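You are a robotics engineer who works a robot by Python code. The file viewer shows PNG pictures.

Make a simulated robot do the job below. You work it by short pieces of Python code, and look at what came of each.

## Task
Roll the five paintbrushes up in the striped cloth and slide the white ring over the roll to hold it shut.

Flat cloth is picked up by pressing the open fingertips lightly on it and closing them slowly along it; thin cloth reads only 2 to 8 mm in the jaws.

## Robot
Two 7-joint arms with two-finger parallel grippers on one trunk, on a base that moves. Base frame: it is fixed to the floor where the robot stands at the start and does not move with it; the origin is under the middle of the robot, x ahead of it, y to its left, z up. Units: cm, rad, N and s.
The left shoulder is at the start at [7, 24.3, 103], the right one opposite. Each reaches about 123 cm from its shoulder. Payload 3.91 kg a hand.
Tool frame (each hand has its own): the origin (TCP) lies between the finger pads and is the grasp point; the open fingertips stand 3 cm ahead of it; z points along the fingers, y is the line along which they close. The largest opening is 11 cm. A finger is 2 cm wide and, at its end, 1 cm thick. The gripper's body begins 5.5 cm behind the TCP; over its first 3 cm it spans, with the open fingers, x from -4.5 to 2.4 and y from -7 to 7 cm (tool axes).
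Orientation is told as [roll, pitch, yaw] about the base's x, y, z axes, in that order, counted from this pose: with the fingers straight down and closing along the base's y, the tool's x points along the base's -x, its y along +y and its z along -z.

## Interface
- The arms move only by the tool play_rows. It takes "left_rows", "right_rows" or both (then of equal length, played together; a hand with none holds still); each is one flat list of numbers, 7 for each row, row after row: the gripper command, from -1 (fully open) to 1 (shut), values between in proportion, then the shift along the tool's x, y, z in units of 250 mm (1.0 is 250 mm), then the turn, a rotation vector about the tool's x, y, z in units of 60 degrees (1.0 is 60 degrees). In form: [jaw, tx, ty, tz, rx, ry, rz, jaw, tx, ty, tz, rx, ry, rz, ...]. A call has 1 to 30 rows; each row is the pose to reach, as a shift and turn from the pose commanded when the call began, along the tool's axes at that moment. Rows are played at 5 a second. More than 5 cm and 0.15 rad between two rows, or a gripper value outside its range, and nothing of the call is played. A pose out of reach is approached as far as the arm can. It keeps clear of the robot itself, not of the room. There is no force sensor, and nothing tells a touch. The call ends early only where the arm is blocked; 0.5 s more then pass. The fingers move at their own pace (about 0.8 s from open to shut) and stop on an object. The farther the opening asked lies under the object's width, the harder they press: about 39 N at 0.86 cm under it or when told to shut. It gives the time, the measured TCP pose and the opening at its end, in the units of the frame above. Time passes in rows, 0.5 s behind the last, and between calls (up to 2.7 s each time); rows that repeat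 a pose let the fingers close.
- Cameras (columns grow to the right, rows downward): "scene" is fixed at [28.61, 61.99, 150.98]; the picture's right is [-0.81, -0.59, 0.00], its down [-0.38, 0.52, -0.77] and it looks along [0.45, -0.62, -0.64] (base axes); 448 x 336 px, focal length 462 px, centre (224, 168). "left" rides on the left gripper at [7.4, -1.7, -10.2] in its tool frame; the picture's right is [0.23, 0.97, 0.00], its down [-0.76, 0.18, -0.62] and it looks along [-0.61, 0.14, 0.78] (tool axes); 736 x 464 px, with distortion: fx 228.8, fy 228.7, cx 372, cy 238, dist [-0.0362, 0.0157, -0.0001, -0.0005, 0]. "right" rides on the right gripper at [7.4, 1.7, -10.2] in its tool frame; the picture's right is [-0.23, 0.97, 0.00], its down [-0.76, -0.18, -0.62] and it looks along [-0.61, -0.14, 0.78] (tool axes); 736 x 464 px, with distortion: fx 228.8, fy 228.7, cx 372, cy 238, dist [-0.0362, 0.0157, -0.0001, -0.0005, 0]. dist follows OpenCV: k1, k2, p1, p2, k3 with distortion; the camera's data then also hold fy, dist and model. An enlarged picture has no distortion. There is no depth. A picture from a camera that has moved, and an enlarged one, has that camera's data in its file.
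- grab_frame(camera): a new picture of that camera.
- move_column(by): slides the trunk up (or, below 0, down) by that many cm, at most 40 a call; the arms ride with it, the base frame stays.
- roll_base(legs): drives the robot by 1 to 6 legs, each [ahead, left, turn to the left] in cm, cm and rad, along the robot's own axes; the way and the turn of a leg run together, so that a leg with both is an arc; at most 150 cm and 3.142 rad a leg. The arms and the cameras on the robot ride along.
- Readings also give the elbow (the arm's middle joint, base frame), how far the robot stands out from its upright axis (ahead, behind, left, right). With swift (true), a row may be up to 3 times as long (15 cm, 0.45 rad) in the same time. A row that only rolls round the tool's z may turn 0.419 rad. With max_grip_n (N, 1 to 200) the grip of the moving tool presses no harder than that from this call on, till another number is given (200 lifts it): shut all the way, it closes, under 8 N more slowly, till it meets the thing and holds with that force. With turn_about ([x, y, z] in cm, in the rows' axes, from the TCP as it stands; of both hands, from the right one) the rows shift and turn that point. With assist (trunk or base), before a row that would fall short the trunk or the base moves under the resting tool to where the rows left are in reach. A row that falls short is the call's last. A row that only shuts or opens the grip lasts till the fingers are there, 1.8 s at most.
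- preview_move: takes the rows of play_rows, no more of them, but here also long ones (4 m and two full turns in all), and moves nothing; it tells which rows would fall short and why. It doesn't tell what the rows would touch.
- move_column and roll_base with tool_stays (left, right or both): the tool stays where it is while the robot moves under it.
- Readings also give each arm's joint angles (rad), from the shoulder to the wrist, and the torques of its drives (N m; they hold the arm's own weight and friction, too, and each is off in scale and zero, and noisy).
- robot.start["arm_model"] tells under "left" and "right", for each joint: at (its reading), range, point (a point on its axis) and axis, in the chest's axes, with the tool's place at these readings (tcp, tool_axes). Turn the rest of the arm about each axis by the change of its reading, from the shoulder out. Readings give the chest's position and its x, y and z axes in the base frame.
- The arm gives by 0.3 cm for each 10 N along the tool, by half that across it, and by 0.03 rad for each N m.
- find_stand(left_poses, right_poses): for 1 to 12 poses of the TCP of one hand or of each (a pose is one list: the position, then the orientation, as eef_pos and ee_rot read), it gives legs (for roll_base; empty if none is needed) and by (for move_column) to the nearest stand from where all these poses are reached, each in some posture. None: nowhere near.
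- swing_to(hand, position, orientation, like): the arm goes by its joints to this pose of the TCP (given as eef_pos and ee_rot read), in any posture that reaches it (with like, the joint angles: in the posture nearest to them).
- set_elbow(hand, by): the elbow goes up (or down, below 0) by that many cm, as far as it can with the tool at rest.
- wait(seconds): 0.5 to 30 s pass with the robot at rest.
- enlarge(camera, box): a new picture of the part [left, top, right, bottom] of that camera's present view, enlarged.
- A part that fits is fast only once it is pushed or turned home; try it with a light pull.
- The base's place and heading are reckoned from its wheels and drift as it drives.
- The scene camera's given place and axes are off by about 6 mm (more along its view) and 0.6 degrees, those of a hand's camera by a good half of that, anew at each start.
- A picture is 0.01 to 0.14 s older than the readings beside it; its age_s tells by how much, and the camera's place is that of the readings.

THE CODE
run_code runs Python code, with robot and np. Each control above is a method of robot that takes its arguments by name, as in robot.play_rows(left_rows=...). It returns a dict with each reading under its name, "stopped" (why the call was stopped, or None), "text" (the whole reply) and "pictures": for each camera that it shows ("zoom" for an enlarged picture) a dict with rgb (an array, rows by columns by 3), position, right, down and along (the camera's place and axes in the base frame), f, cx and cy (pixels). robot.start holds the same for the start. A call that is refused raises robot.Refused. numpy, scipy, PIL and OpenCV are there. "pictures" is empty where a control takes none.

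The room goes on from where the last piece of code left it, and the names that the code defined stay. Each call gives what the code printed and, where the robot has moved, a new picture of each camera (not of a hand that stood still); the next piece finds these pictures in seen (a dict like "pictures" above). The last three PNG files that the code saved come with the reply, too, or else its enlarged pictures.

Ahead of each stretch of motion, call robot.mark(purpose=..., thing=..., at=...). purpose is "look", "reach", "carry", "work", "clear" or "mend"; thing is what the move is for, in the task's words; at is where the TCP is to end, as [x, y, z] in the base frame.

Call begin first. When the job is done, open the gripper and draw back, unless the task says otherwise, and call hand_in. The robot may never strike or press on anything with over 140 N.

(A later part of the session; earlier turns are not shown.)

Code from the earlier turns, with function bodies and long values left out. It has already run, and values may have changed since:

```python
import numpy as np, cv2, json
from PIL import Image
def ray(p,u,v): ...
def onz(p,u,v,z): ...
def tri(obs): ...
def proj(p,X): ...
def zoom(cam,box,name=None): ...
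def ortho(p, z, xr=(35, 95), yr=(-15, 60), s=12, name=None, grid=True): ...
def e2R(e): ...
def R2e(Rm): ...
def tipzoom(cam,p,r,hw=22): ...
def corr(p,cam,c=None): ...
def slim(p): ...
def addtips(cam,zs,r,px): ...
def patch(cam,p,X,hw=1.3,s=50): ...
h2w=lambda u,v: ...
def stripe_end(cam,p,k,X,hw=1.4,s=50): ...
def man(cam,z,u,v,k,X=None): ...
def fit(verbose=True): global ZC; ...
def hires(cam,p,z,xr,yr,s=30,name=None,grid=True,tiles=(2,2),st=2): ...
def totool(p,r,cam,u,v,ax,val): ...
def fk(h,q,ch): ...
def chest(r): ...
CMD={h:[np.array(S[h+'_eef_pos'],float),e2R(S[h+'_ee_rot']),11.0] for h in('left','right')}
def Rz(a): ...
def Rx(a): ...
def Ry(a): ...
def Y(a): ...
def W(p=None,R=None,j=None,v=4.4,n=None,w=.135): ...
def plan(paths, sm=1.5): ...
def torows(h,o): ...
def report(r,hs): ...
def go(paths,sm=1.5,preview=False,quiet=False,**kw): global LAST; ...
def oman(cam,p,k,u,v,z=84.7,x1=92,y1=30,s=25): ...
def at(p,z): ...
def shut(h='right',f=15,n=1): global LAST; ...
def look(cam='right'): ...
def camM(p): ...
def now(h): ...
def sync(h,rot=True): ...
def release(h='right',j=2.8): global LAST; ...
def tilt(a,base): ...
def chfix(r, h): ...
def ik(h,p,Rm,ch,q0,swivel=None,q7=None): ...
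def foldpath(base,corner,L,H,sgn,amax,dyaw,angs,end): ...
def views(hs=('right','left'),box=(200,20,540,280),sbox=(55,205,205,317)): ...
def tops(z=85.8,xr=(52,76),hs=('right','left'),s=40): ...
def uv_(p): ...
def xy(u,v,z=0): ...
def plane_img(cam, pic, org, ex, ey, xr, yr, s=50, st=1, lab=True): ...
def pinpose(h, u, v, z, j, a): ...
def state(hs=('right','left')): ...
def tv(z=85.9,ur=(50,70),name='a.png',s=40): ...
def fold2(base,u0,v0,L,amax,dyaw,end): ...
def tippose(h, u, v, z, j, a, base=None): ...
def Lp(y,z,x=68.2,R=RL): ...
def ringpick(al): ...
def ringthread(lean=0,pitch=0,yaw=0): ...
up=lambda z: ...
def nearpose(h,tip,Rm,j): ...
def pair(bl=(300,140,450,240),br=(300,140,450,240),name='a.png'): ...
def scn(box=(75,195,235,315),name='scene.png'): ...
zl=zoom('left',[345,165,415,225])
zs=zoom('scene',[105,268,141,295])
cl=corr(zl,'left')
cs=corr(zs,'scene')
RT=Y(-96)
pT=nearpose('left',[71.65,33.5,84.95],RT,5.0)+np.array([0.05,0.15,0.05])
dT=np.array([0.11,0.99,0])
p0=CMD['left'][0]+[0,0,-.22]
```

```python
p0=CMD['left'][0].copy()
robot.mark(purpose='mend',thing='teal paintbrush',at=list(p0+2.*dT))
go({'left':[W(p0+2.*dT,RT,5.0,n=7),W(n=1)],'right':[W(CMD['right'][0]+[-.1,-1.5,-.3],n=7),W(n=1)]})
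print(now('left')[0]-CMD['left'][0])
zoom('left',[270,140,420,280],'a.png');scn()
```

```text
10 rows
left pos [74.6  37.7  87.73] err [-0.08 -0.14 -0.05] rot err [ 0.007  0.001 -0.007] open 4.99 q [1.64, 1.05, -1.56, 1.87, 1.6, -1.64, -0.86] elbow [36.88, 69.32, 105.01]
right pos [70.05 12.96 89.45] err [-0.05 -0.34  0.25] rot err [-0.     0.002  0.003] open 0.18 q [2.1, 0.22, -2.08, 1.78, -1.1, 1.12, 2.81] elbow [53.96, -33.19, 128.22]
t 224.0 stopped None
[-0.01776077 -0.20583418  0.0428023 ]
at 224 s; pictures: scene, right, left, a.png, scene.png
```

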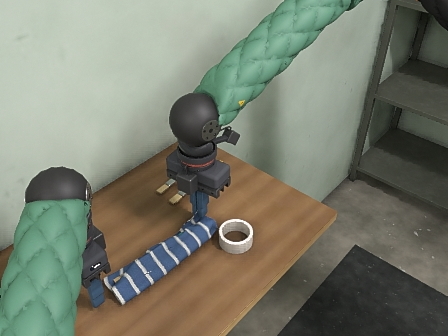

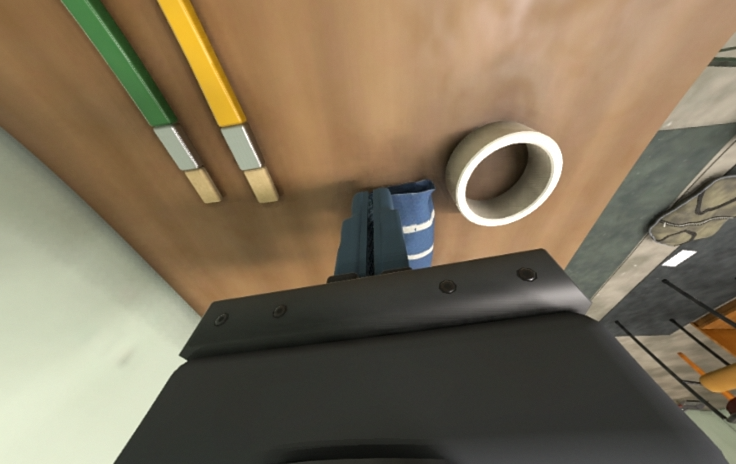

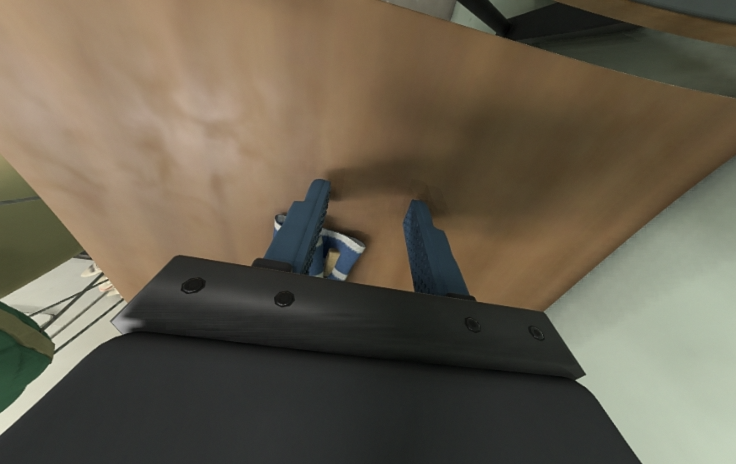

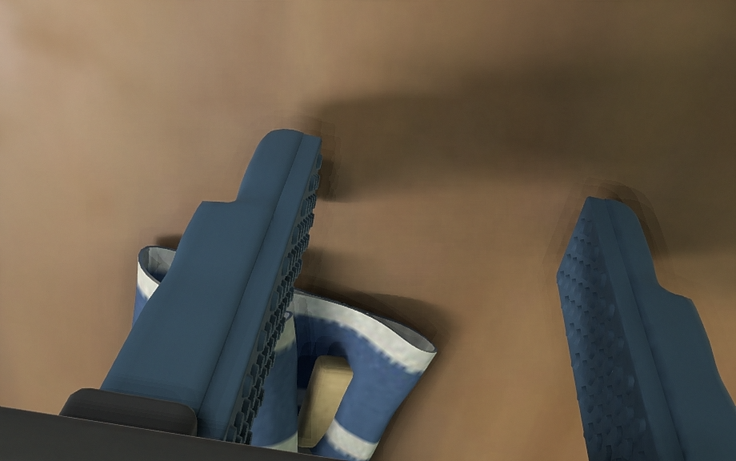

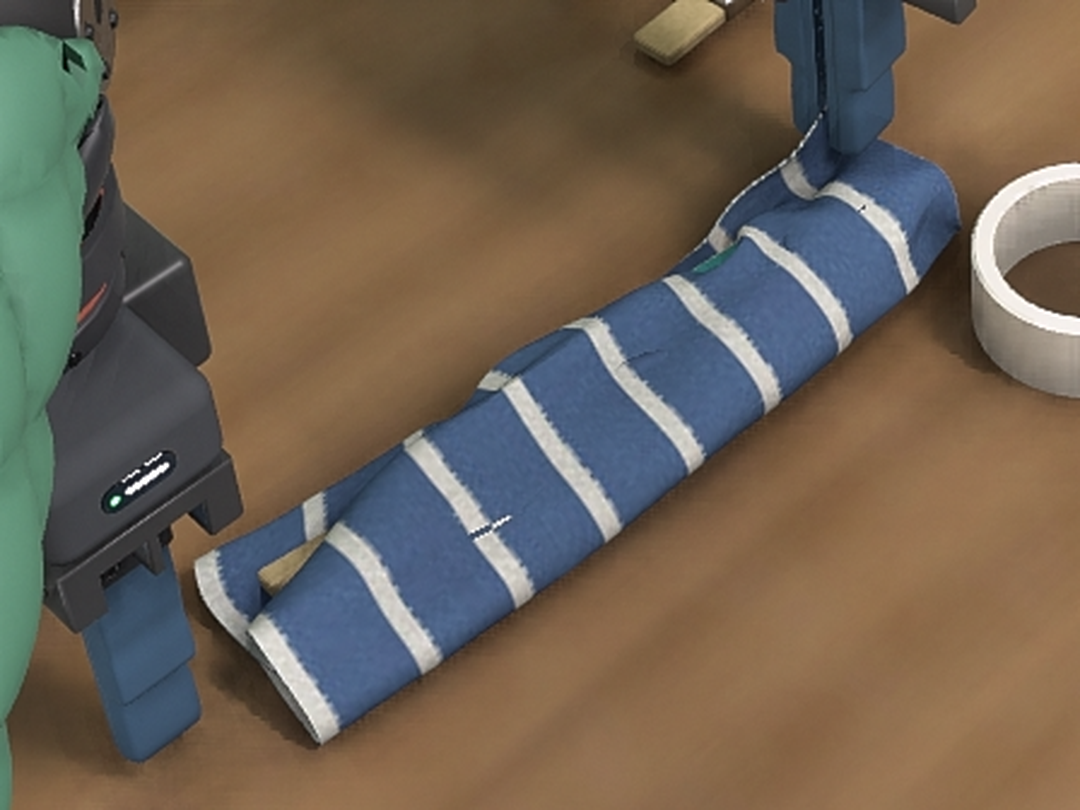

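```python
pl=corr(now('left')[2],'left');th=onz(pl,334,256,85.2);print(th)
robot.mark(purpose='mend',thing='teal paintbrush',at=[th[0],th[1]+1.5,91.5])
go({'left':[W(CMD['left'][0]+[-.5,-.3,2.2],RT,4.5,v=2),W(np.array([th[0]+.2,th[1]+1.5,91.8]),Y(-96),4.5,v=2.5),W(n=1)]})
pl=now('left')[2]
hires('left',pl,85.1,(65,76),(24,37),s=75,name='a.png',st=1)
zl=zoom('left',[320,150,420,250],'b.png');zs=scn((95,255,167,309))
```

```text
[72.48778671 33.14559156 85.2       ]
6 rows
left pos [72.69 34.38 91.7 ] err [ 0.   -0.27 -0.1 ] rot err [ 0.007  0.001 -0.006] open 4.48 q [1.67, 1.03, -1.52, 1.92, 1.64, -1.69, -0.78] elbow [37.83, 68.66, 106.35]
t 225.4 stopped None
at 225 s; pictures: scene, left, a.png, b.png, scene.png
```

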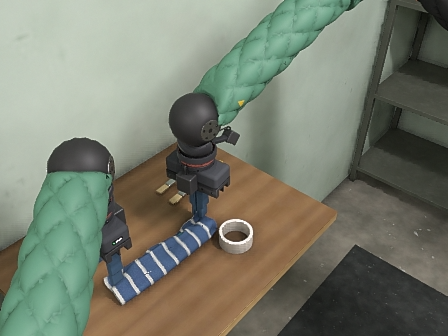

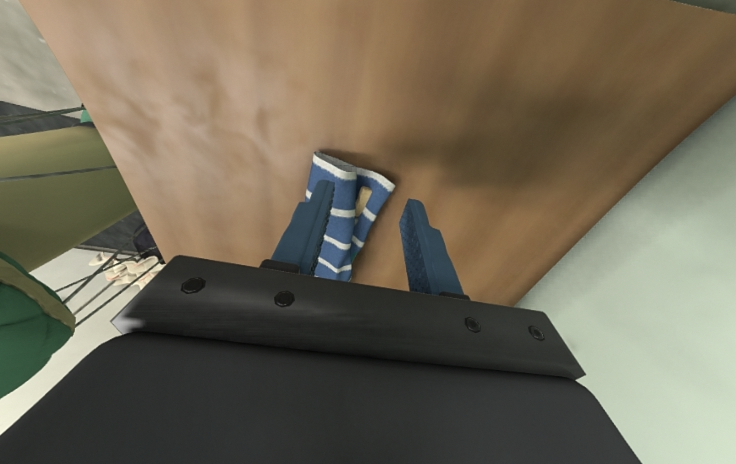

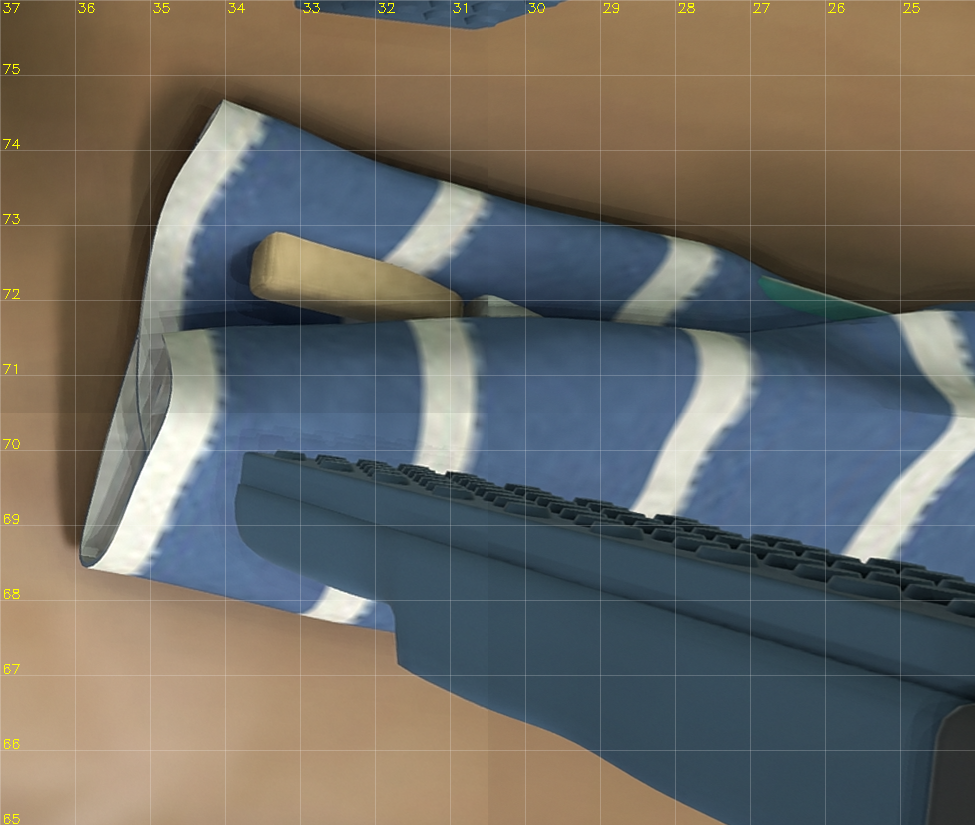

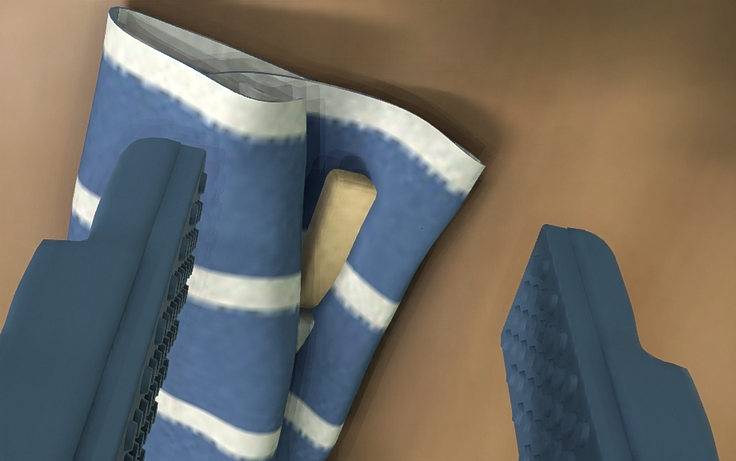

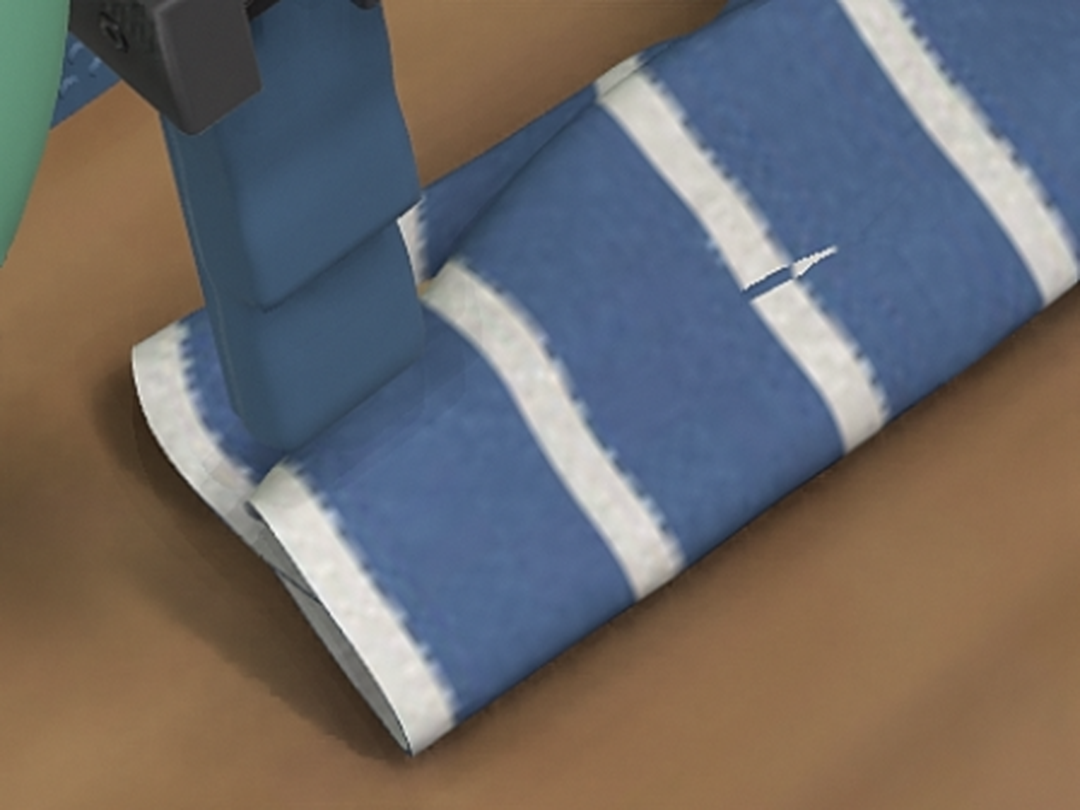

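```python
RT=Y(-102);oL=np.array([0.02,0.2,0.03])
c0=np.array([72.5,33.6,0])
robot.mark(purpose='mend',thing='teal paintbrush',at=[72.5,33.6,87.7])
pts=[(c0+[1.3,0,90.2],1.5),(c0+[1.2,0,88.75],.8),(c0+[0.05,0,88.65],.6),(c0+[0.05,0,87.75],.5)]
go({'left':[W(p+oL,RT,1.8,v=v) for p,v in pts]+[W(n=1)]},sm=1.0)
print(now('left')[0])
zl=zoom('left',[320,150,420,250],'b.png');zs=scn((95,255,167,309))
```

```text
9 rows
left pos [72.58 33.57 87.92] err [ 0.01 -0.23  0.14] rot err [ 0.     0.001 -0.001] open 1.77 q [1.62, 1.02, -1.55, 1.94, 1.6, -1.64, -0.87] elbow [38.17, 68.46, 104.76]
t 227.4 stopped None
[72.54795614 33.59617151 87.93427894]
at 227 s; pictures: scene, left, b.png, scene.png
```

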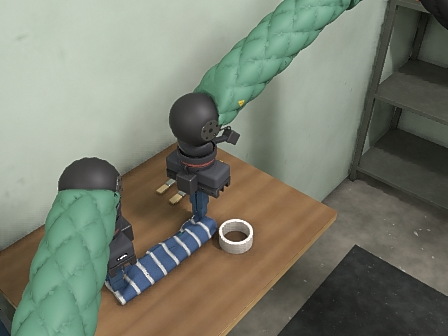

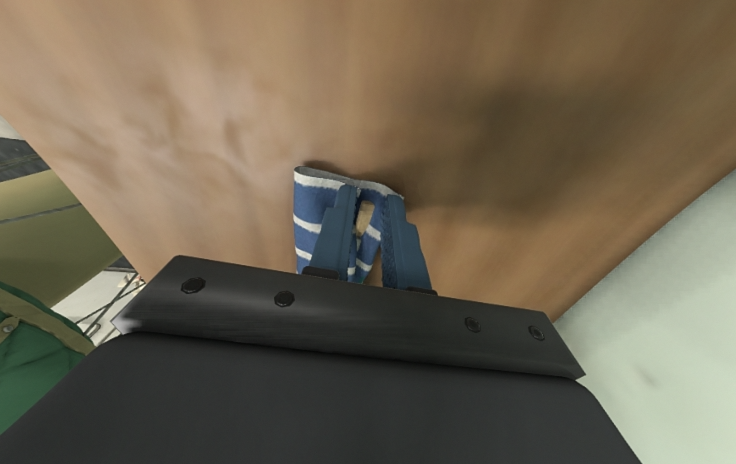

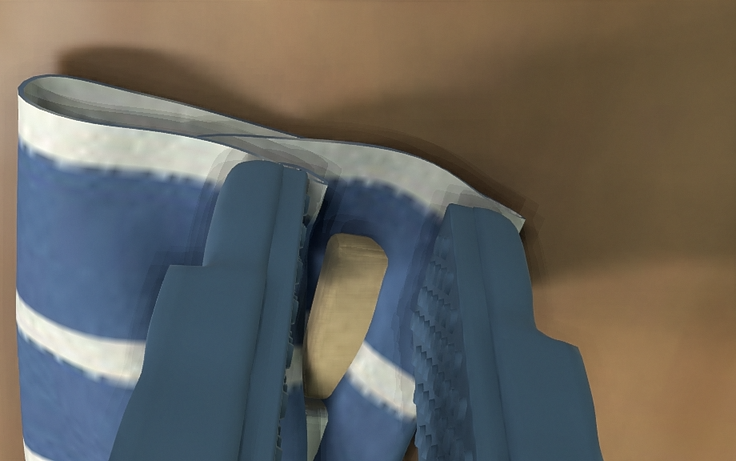

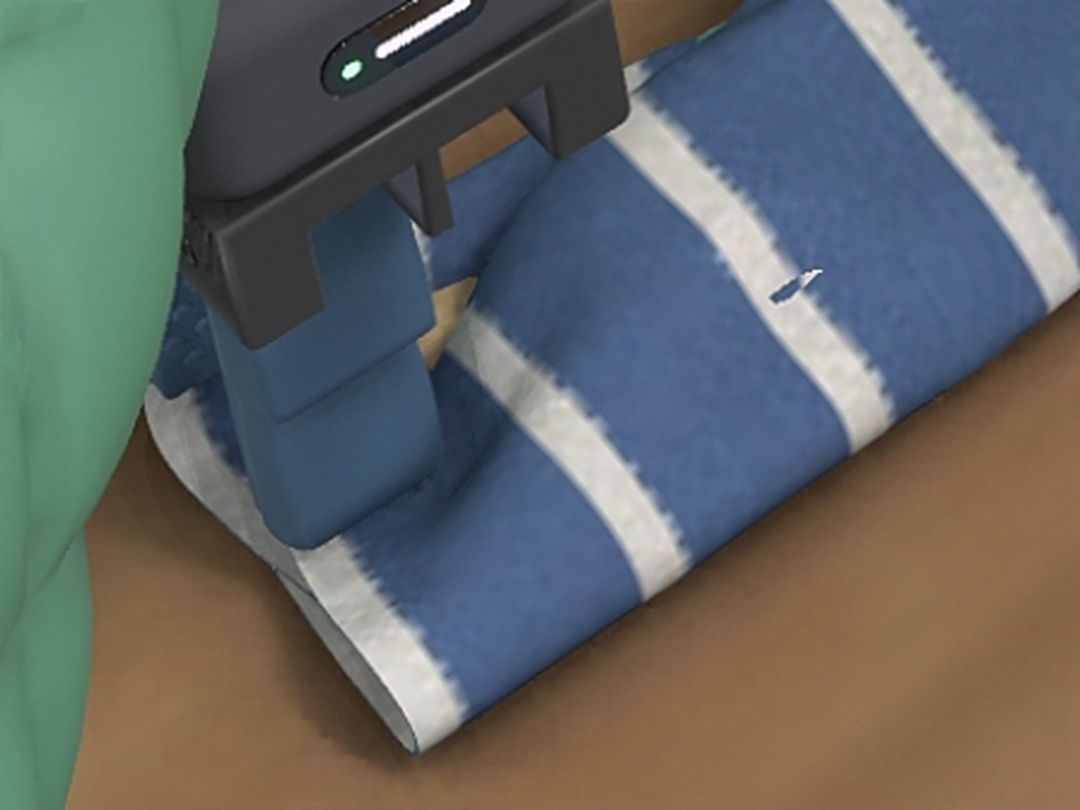

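```python
go({'left':[W(CMD['left'][0]+[-.25,0.05,0.05],RT,1.2,n=3)]},sm=1.0,quiet=True,max_grip_n=6)
shut('left',6)
zl=zoom('left',[320,150,420,250],'b.png')
```

```text
left pos [72.28 33.69 87.88] err [-0.04 -0.16  0.05] rot err [-0.001 -0.001  0.001] open 0.02 q [1.62, 1.03, -1.54, 1.94, 1.6, -1.64, -0.87] elbow [37.95, 68.89, 105.03]
t 230.0 stopped None
at 230 s; pictures: scene, left, b.png
```

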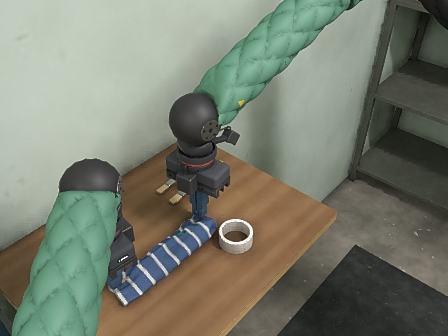

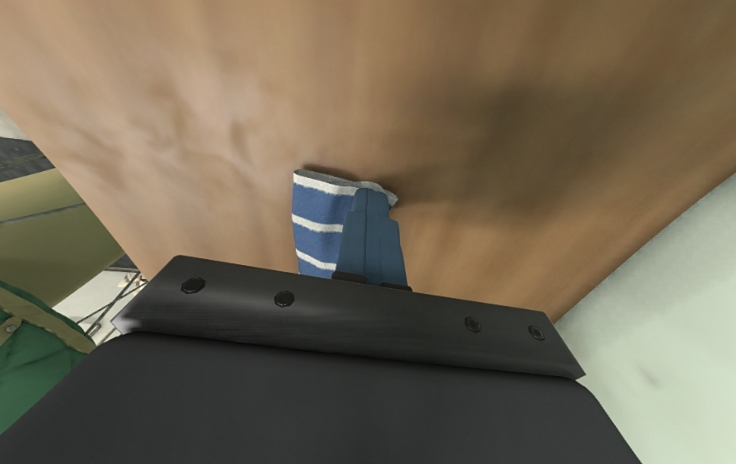

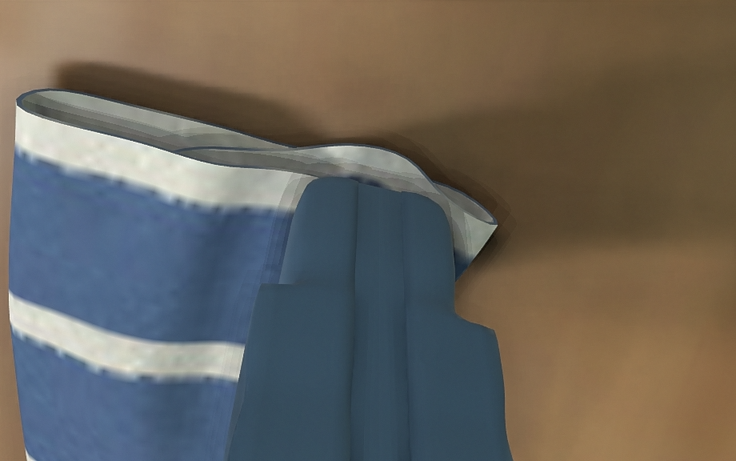

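```python
robot.mark(purpose='mend',thing='teal paintbrush',at=[72.8,34.5,90.8])
go({'left':[W(CMD['left'][0]+[0,0,1.0],RT,0.3,n=1),W(np.array([73.2,34.8,90.8]),RT,4.5,n=4),W(n=1)]})
pl=now('left')[2]
hires('left',pl,84.9,(65,76),(24,37),s=75,name='a.png',st=1)
zl=zoom('left',[320,150,420,250],'b.png');zs=scn((95,255,167,309))
```

```text
8 rows
left pos [73.3  34.6  90.77] err [ 0.1  -0.2  -0.03] rot err [0.    0.001 0.001] open 4.48 q [1.65, 1.03, -1.52, 1.92, 1.63, -1.68, -0.89] elbow [38.1, 68.4, 105.75]
t 231.8 stopped None
at 232 s; pictures: scene, left, a.png, b.png, scene.png
```

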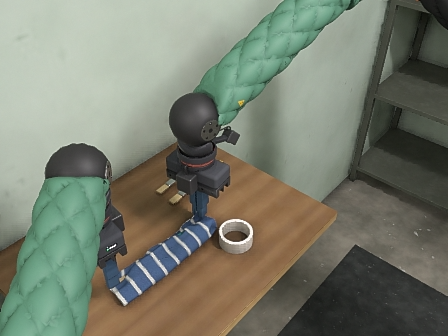

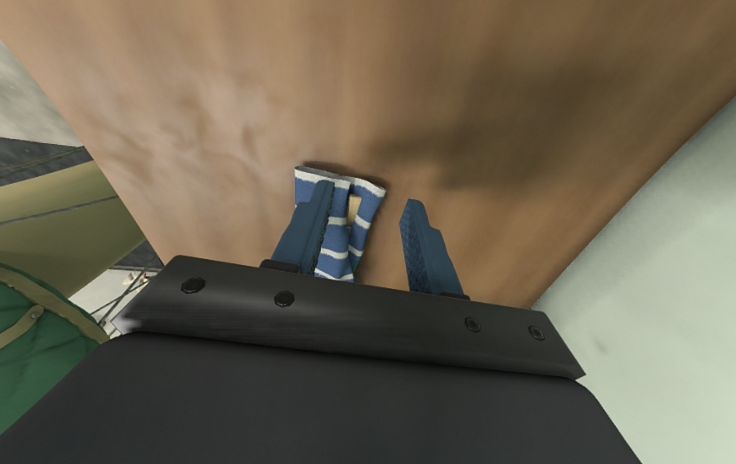

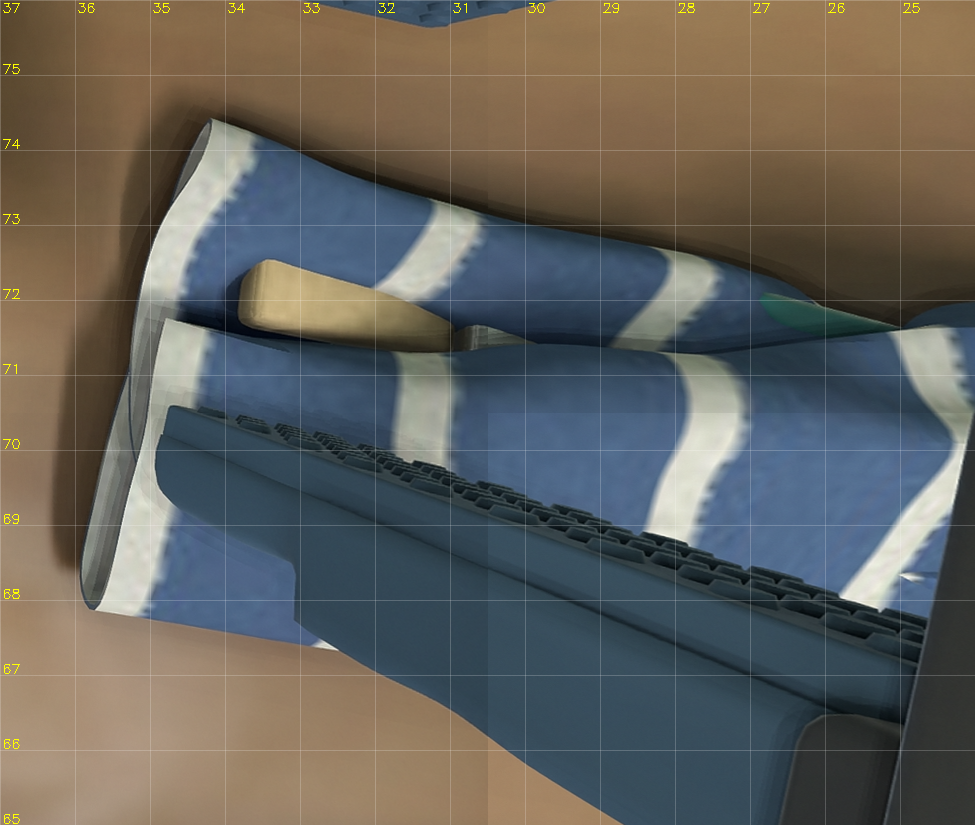

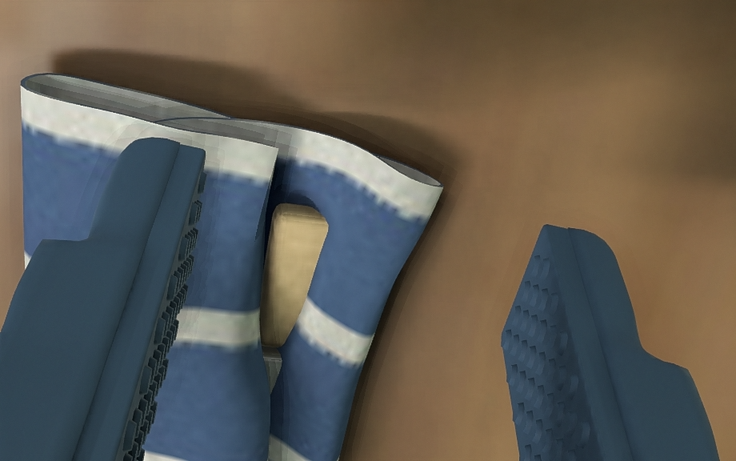

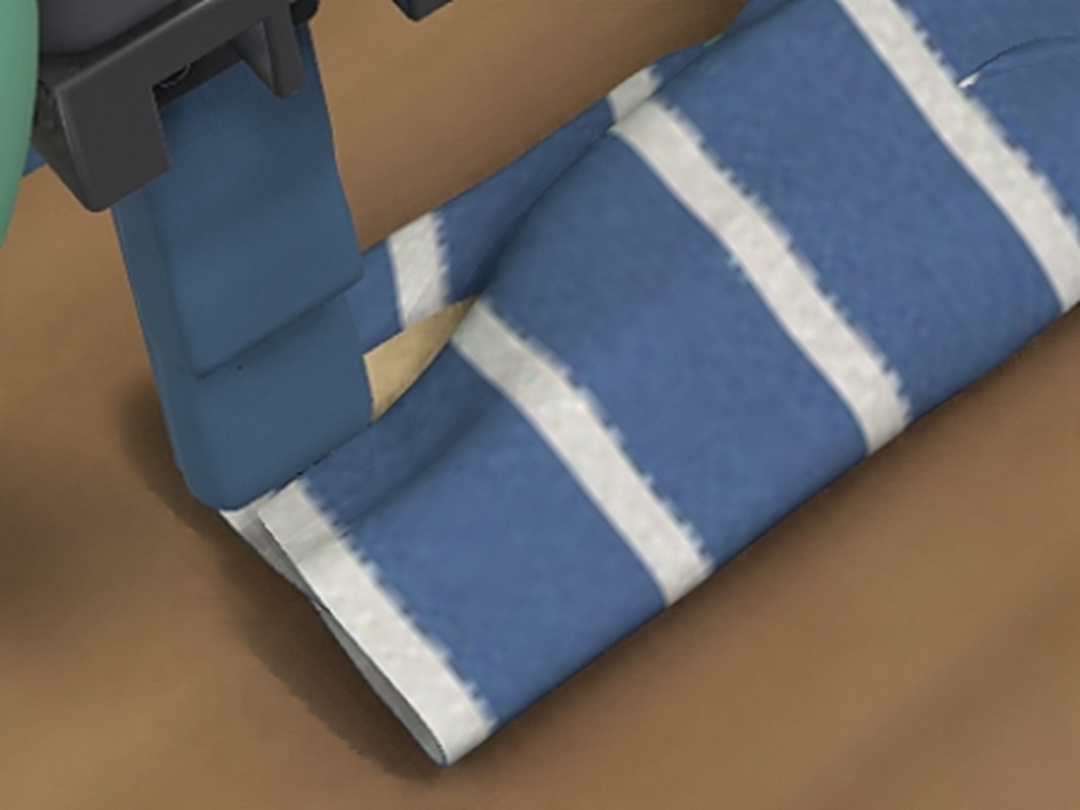

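```python
RT=Y(-100)
pT=nearpose('left',[72.5,29.4,84.95],RT,4.0)+np.array([0.0,0.2,0.03])
robot.mark(purpose='mend',thing='teal paintbrush',at=list(pT))
go({'left':[W(pT+[0.6,0,2.0],RT,4.0,v=2.5),W(pT+[0.1,0,0.6],RT,4.0,v=.9),W(pT,RT,4.0,v=.5),W(n=1)]})
print(now('left')[0]-CMD['left'][0])
zoom('left',[270,140,420,280],'a.png');scn()
```

```text
8 rows
left pos [74.41 29.04 88.2 ] err [-0.06 -0.21  0.22] rot err [ 0.002  0.007 -0.008] open 4.01 q [1.62, 0.94, -1.55, 1.9, 1.61, -1.64, -0.79] elbow [42.05, 65.59, 105.18]
t 233.5 stopped None
[-0.04927572 -0.04569233  0.33199505]
at 234 s; pictures: scene, left, a.png, scene.png
```

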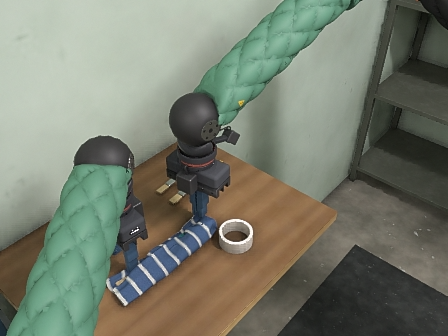

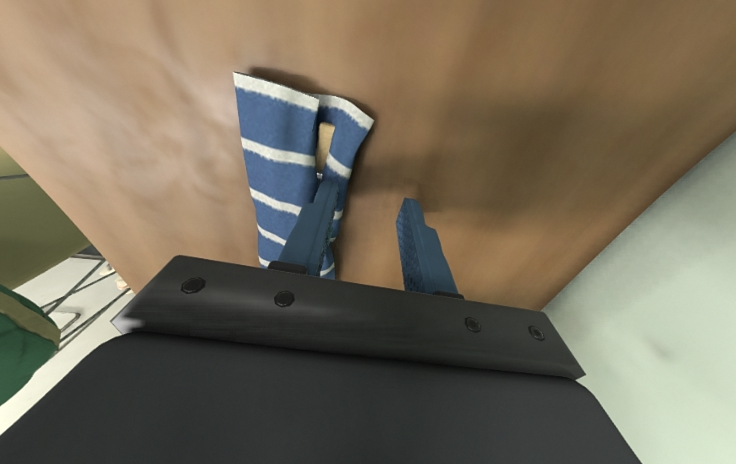

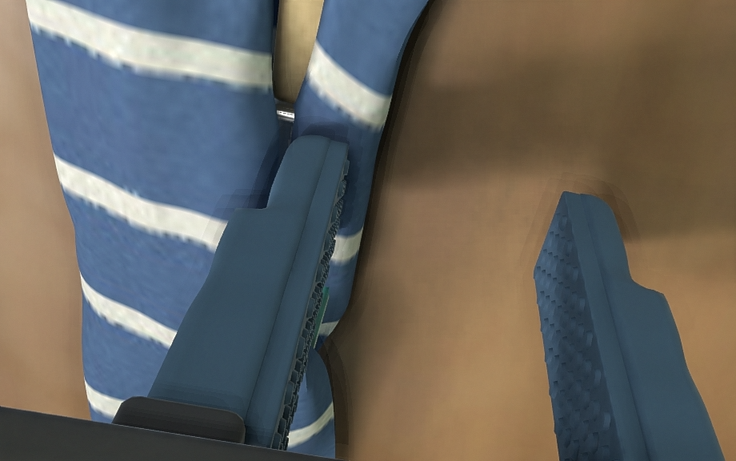

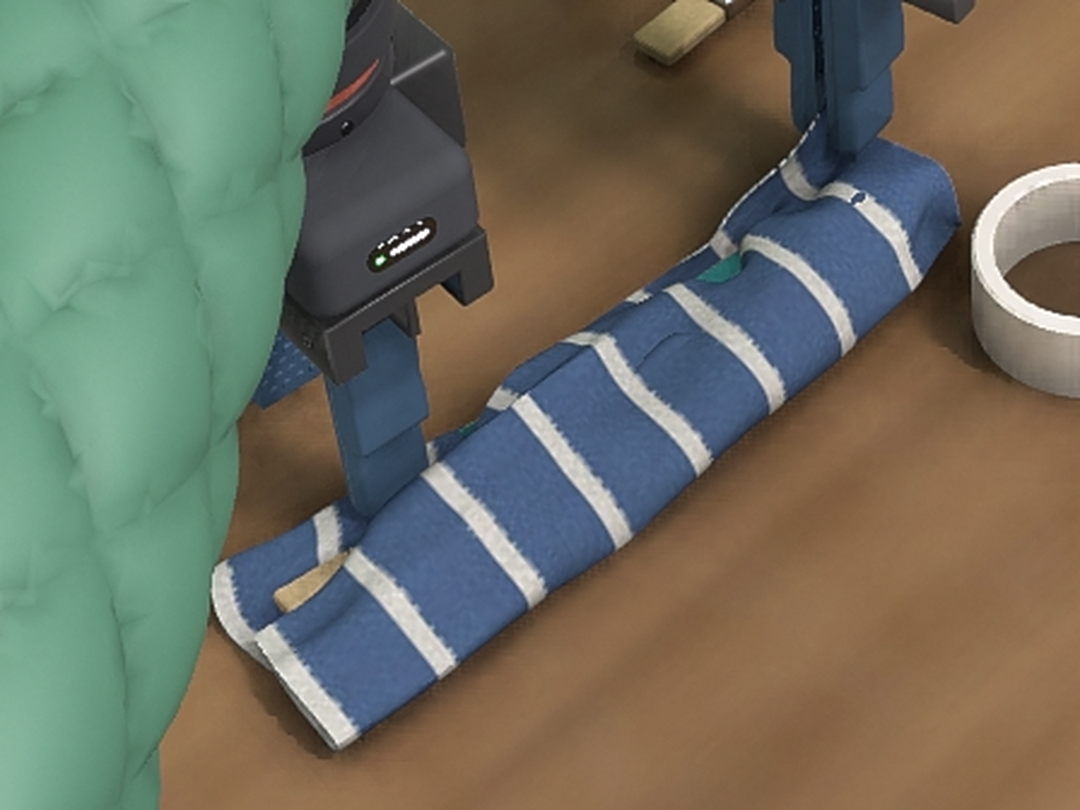

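```python
robot.mark(purpose='mend',thing='striped cloth',at=[69,12.8,95])
go({'right':[W(np.array([69.2,13.0,94.8]),Y(-266),0,v=.7),W(n=1)]})
print(now('left')[0]-CMD['left'][0])
pair((260,120,500,270),(260,120,500,270));scn((75,165,255,300))
```

```text
11 rows
right pos [69.01 12.82 94.7 ] err [-0.19 -0.18 -0.1 ] rot err [0.002 0.002 0.001] open 0.18 q [2.15, 0.24, -2.04, 1.78, -1.05, 1.17, 2.8] elbow [52.84, -34.14, 130.83]
t 236.0 stopped None
[ 0.07785062 -0.2227066   0.96926555]
at 236 s; pictures: scene, right, left, a.png, scene.png
```

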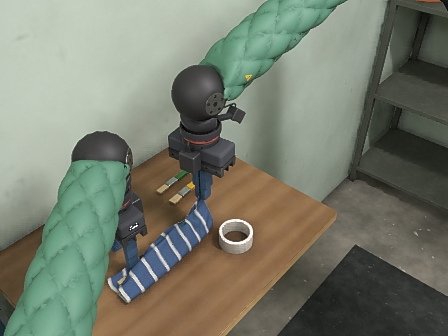

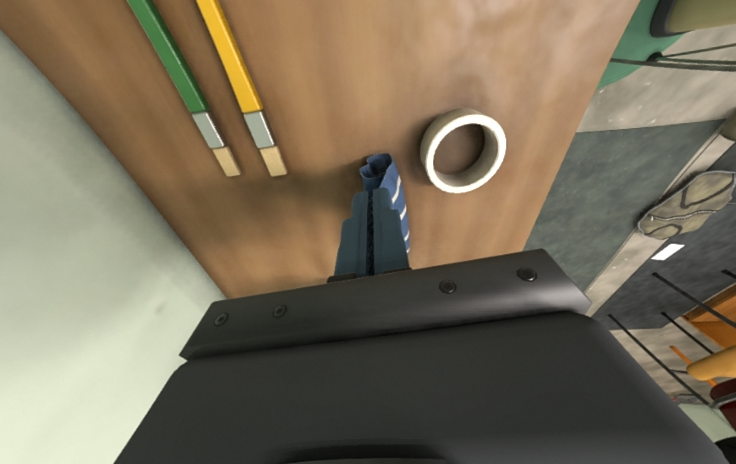

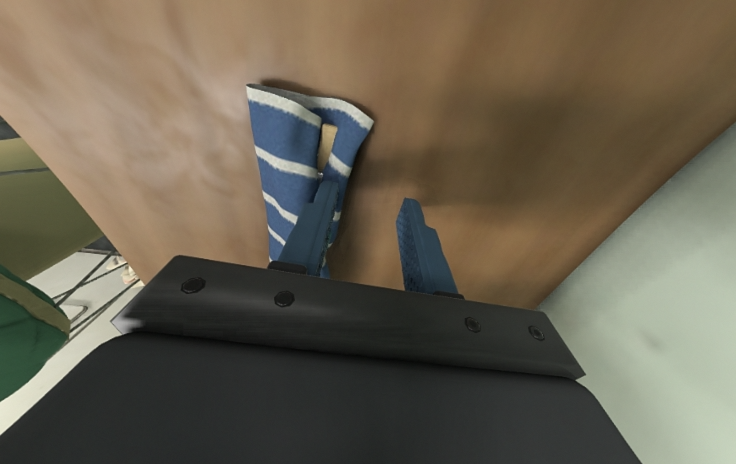

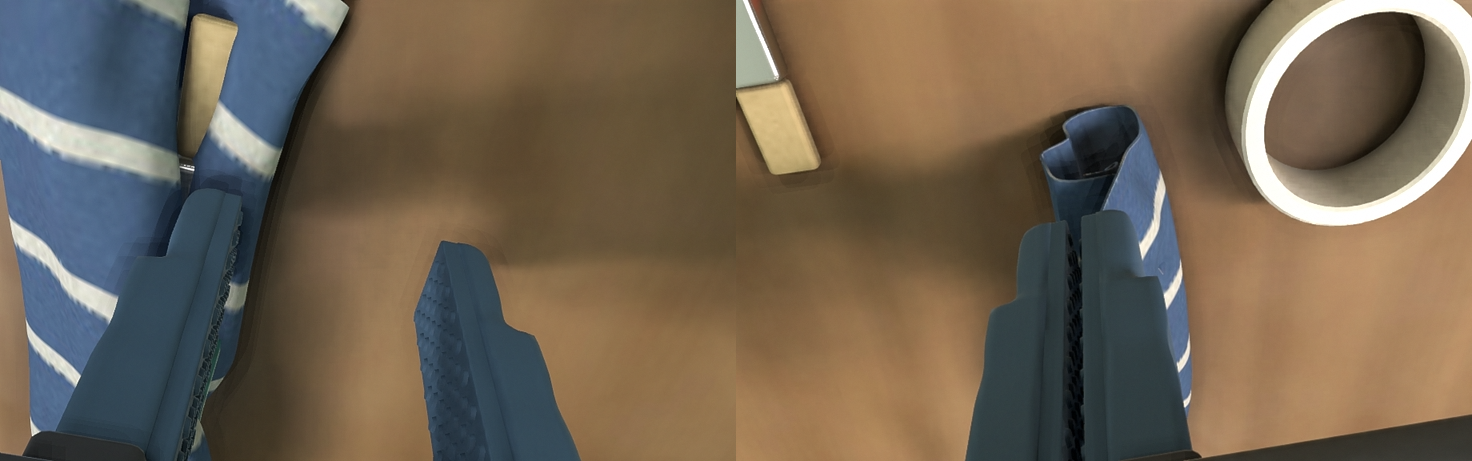

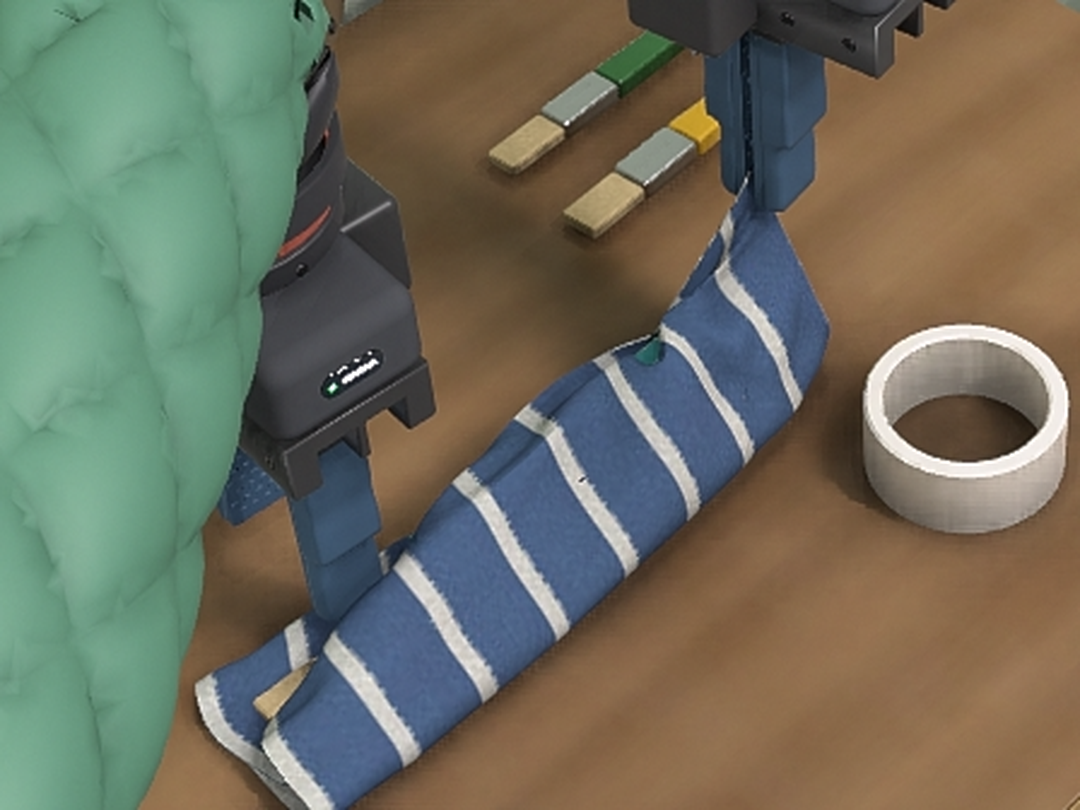

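```python
robot.mark(purpose='mend',thing='striped cloth',at=[69.5,10.6,91.5])
go({'right':[W(np.array([69.4,12.2,93.0]),Y(-266),0,v=.8),W(np.array([69.4,10.6,91.5]),Y(-266),0,v=.6),W(n=1)]})
print(now('left')[0]-CMD['left'][0])
pair((260,120,500,270),(260,120,500,270));scn((75,165,255,300))
```

```text
9 rows
right pos [69.32 10.45 91.57] err [-0.08 -0.15  0.07] rot err [ 0.007 -0.003  0.008] open 0.18 q [2.13, 0.27, -2.08, 1.82, -1.1, 1.13, 2.8] elbow [52.88, -35.55, 129.83]
t 238.2 stopped None
[ 0.04928474 -0.15110651  0.38328427]
at 238 s; pictures: scene, right, left, a.png, scene.png
```

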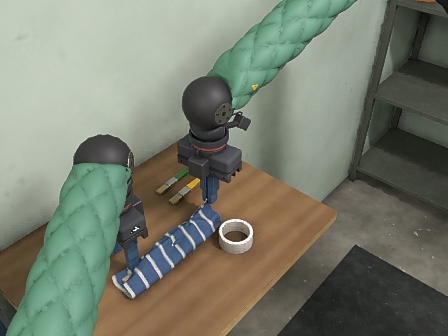

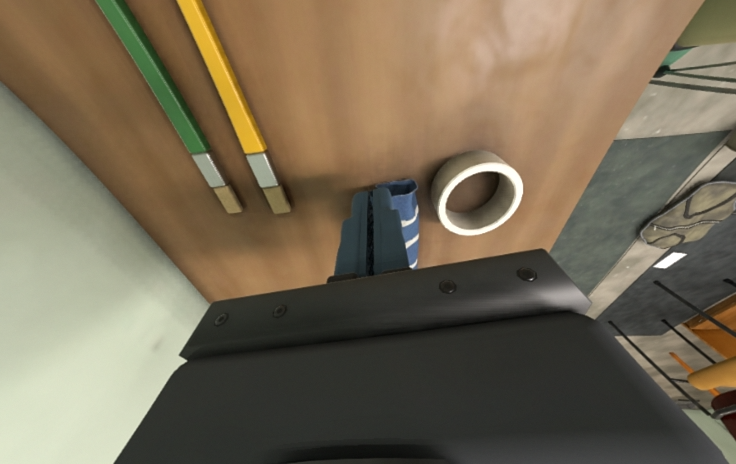

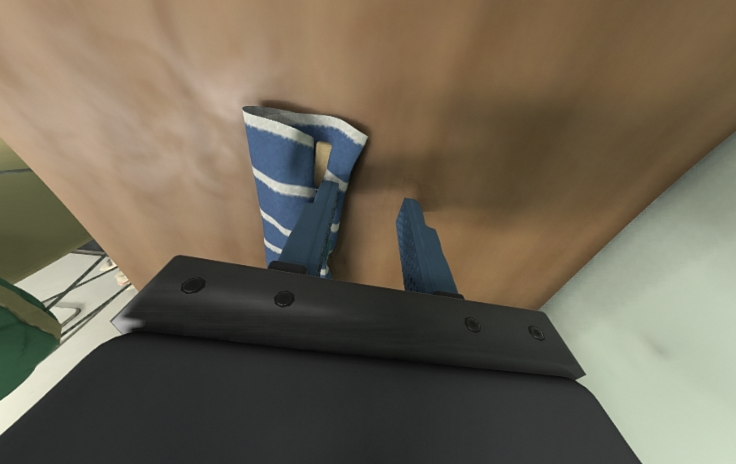

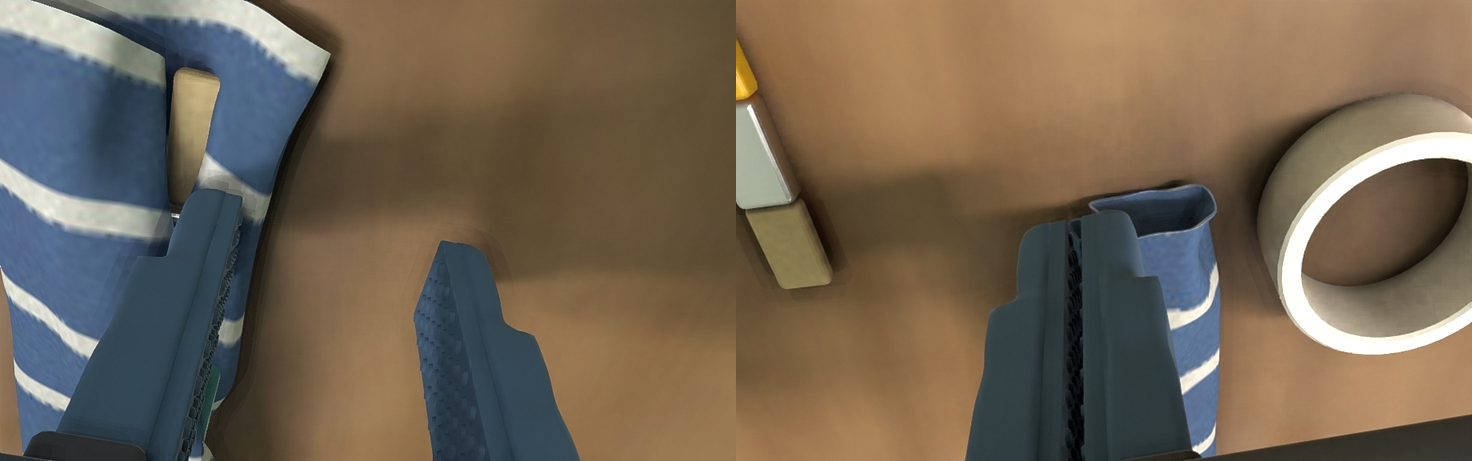

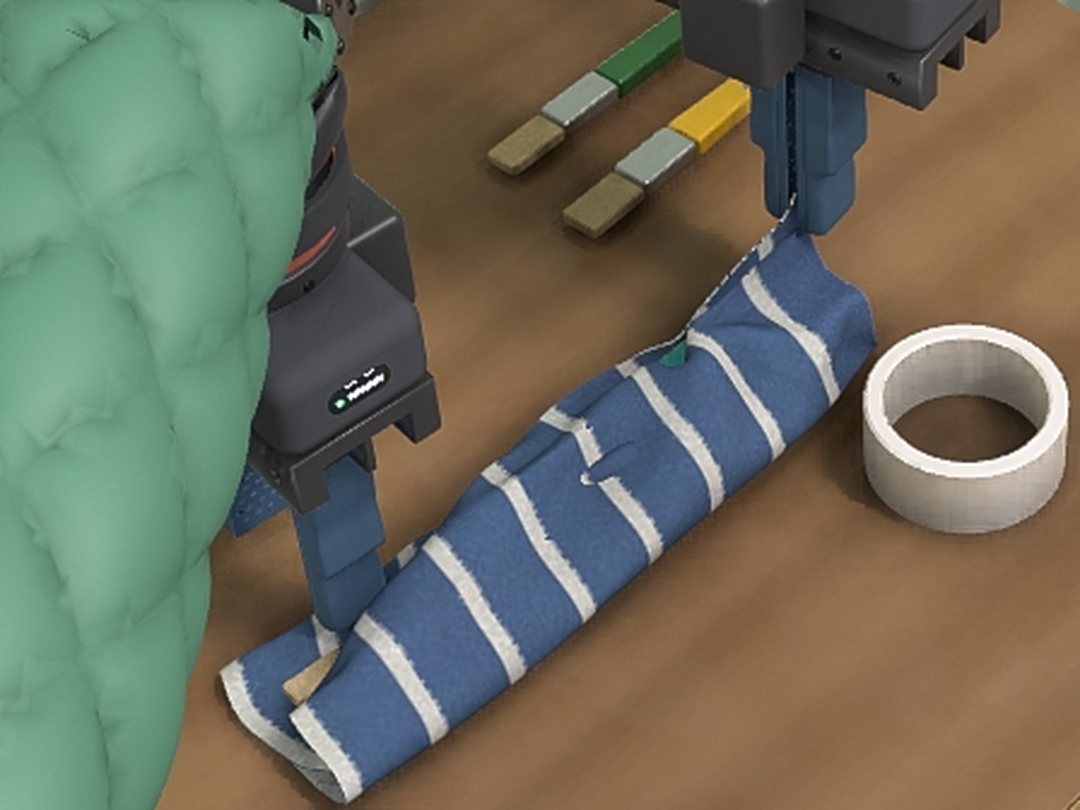

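```python
pl=now('left')[2]
hires('left',pl,84.8,(67,76),(26,36),s=90,name='a.png',st=1)
zl=zoom('left',[295,125,375,195]);zs=zoom('scene',[108,262,148,292])
Image.fromarray(zl['rgb']).save('b.png');Image.fromarray(up(zs)).save('c.png')
c=corr(robot.grab_frame(camera='scene')['pictures']['scene'],'scene');print(onz(c,188,223.3,86.3))
```

```text
[70.14581412 16.33569322 86.3       ]
at 238 s; pictures: a.png, b.png, c.png
```

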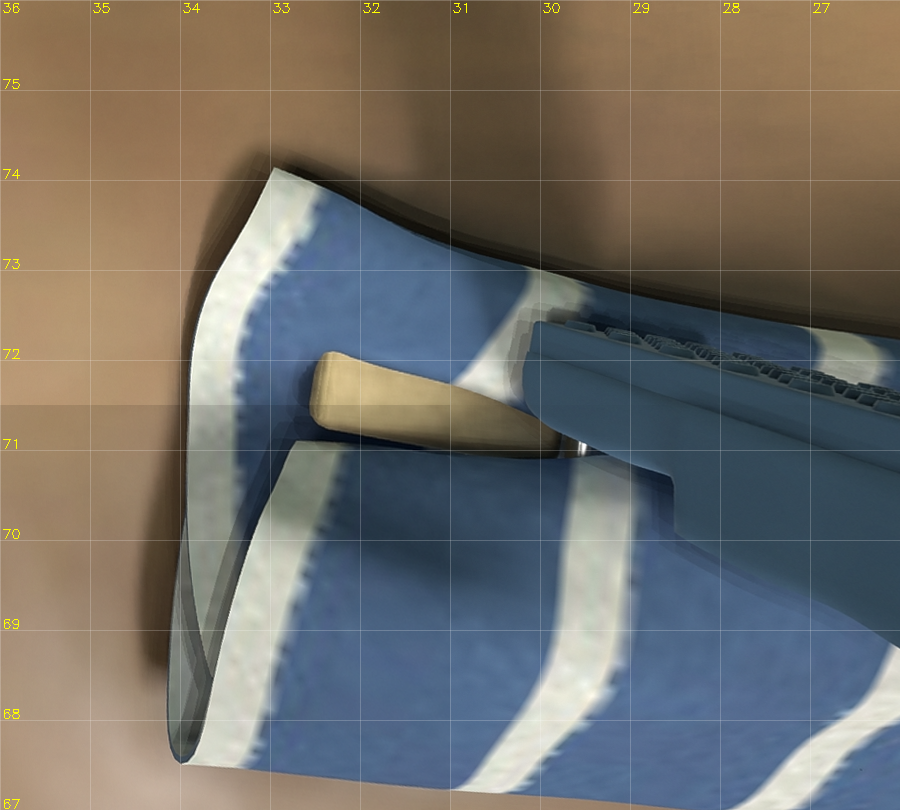

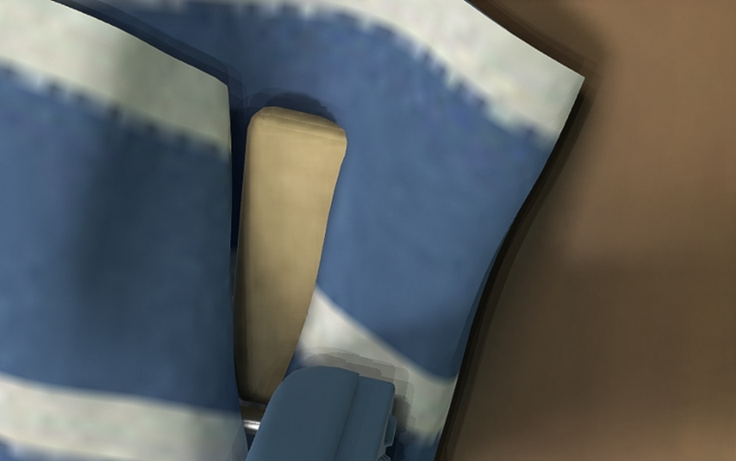

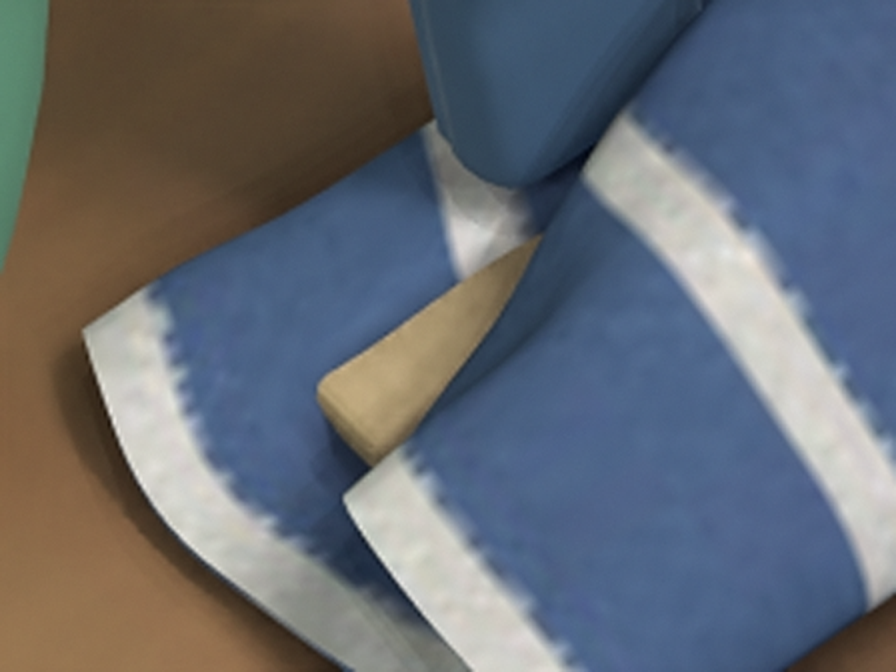

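```python
RT=Y(-102)
pT=nearpose('left',[71.95,31.7,86.1],RT,4.0)+np.array([0.0,0.15,0.03])
robot.mark(purpose='mend',thing='teal paintbrush',at=list(pT))
go({'left':[W(n=2),W(CMD['left'][0]+[0,0,1.5],RT,4.0,n=2),W(pT,RT,4.0,n=2),W(n=1)],
    'right':[W(np.array([69.5,11.4,90.2]),Y(-266),0,n=2),W(n=2),W(n=2),W(n=1)]},sm=1.0)
print(now('left')[0]-CMD['left'][0])
pl=now('left')[2]
hires('left',pl,84.8,(67,76),(26,36),s=90,name='a.png',st=1);scn()
```

```text
8 rows
left pos [73.89 31.31 88.98] err [-0.02 -0.12 -0.15] rot err [ 0.001  0.001 -0.001] open 4.0 q [1.63, 0.97, -1.53, 1.91, 1.61, -1.66, -0.85] elbow [40.16, 66.71, 105.37]
right pos [69.41 11.03 90.36] err [-0.09 -0.37  0.16] rot err [-0.002 -0.003  0.008] open 0.18 q [2.12, 0.26, -2.08, 1.81, -1.11, 1.12, 2.81] elbow [53.31, -34.97, 129.27]
t 240.0 stopped None
[ 0.06428182 -0.20414613  0.04622453]
at 240 s; pictures: scene, right, left, a.png, scene.png
```

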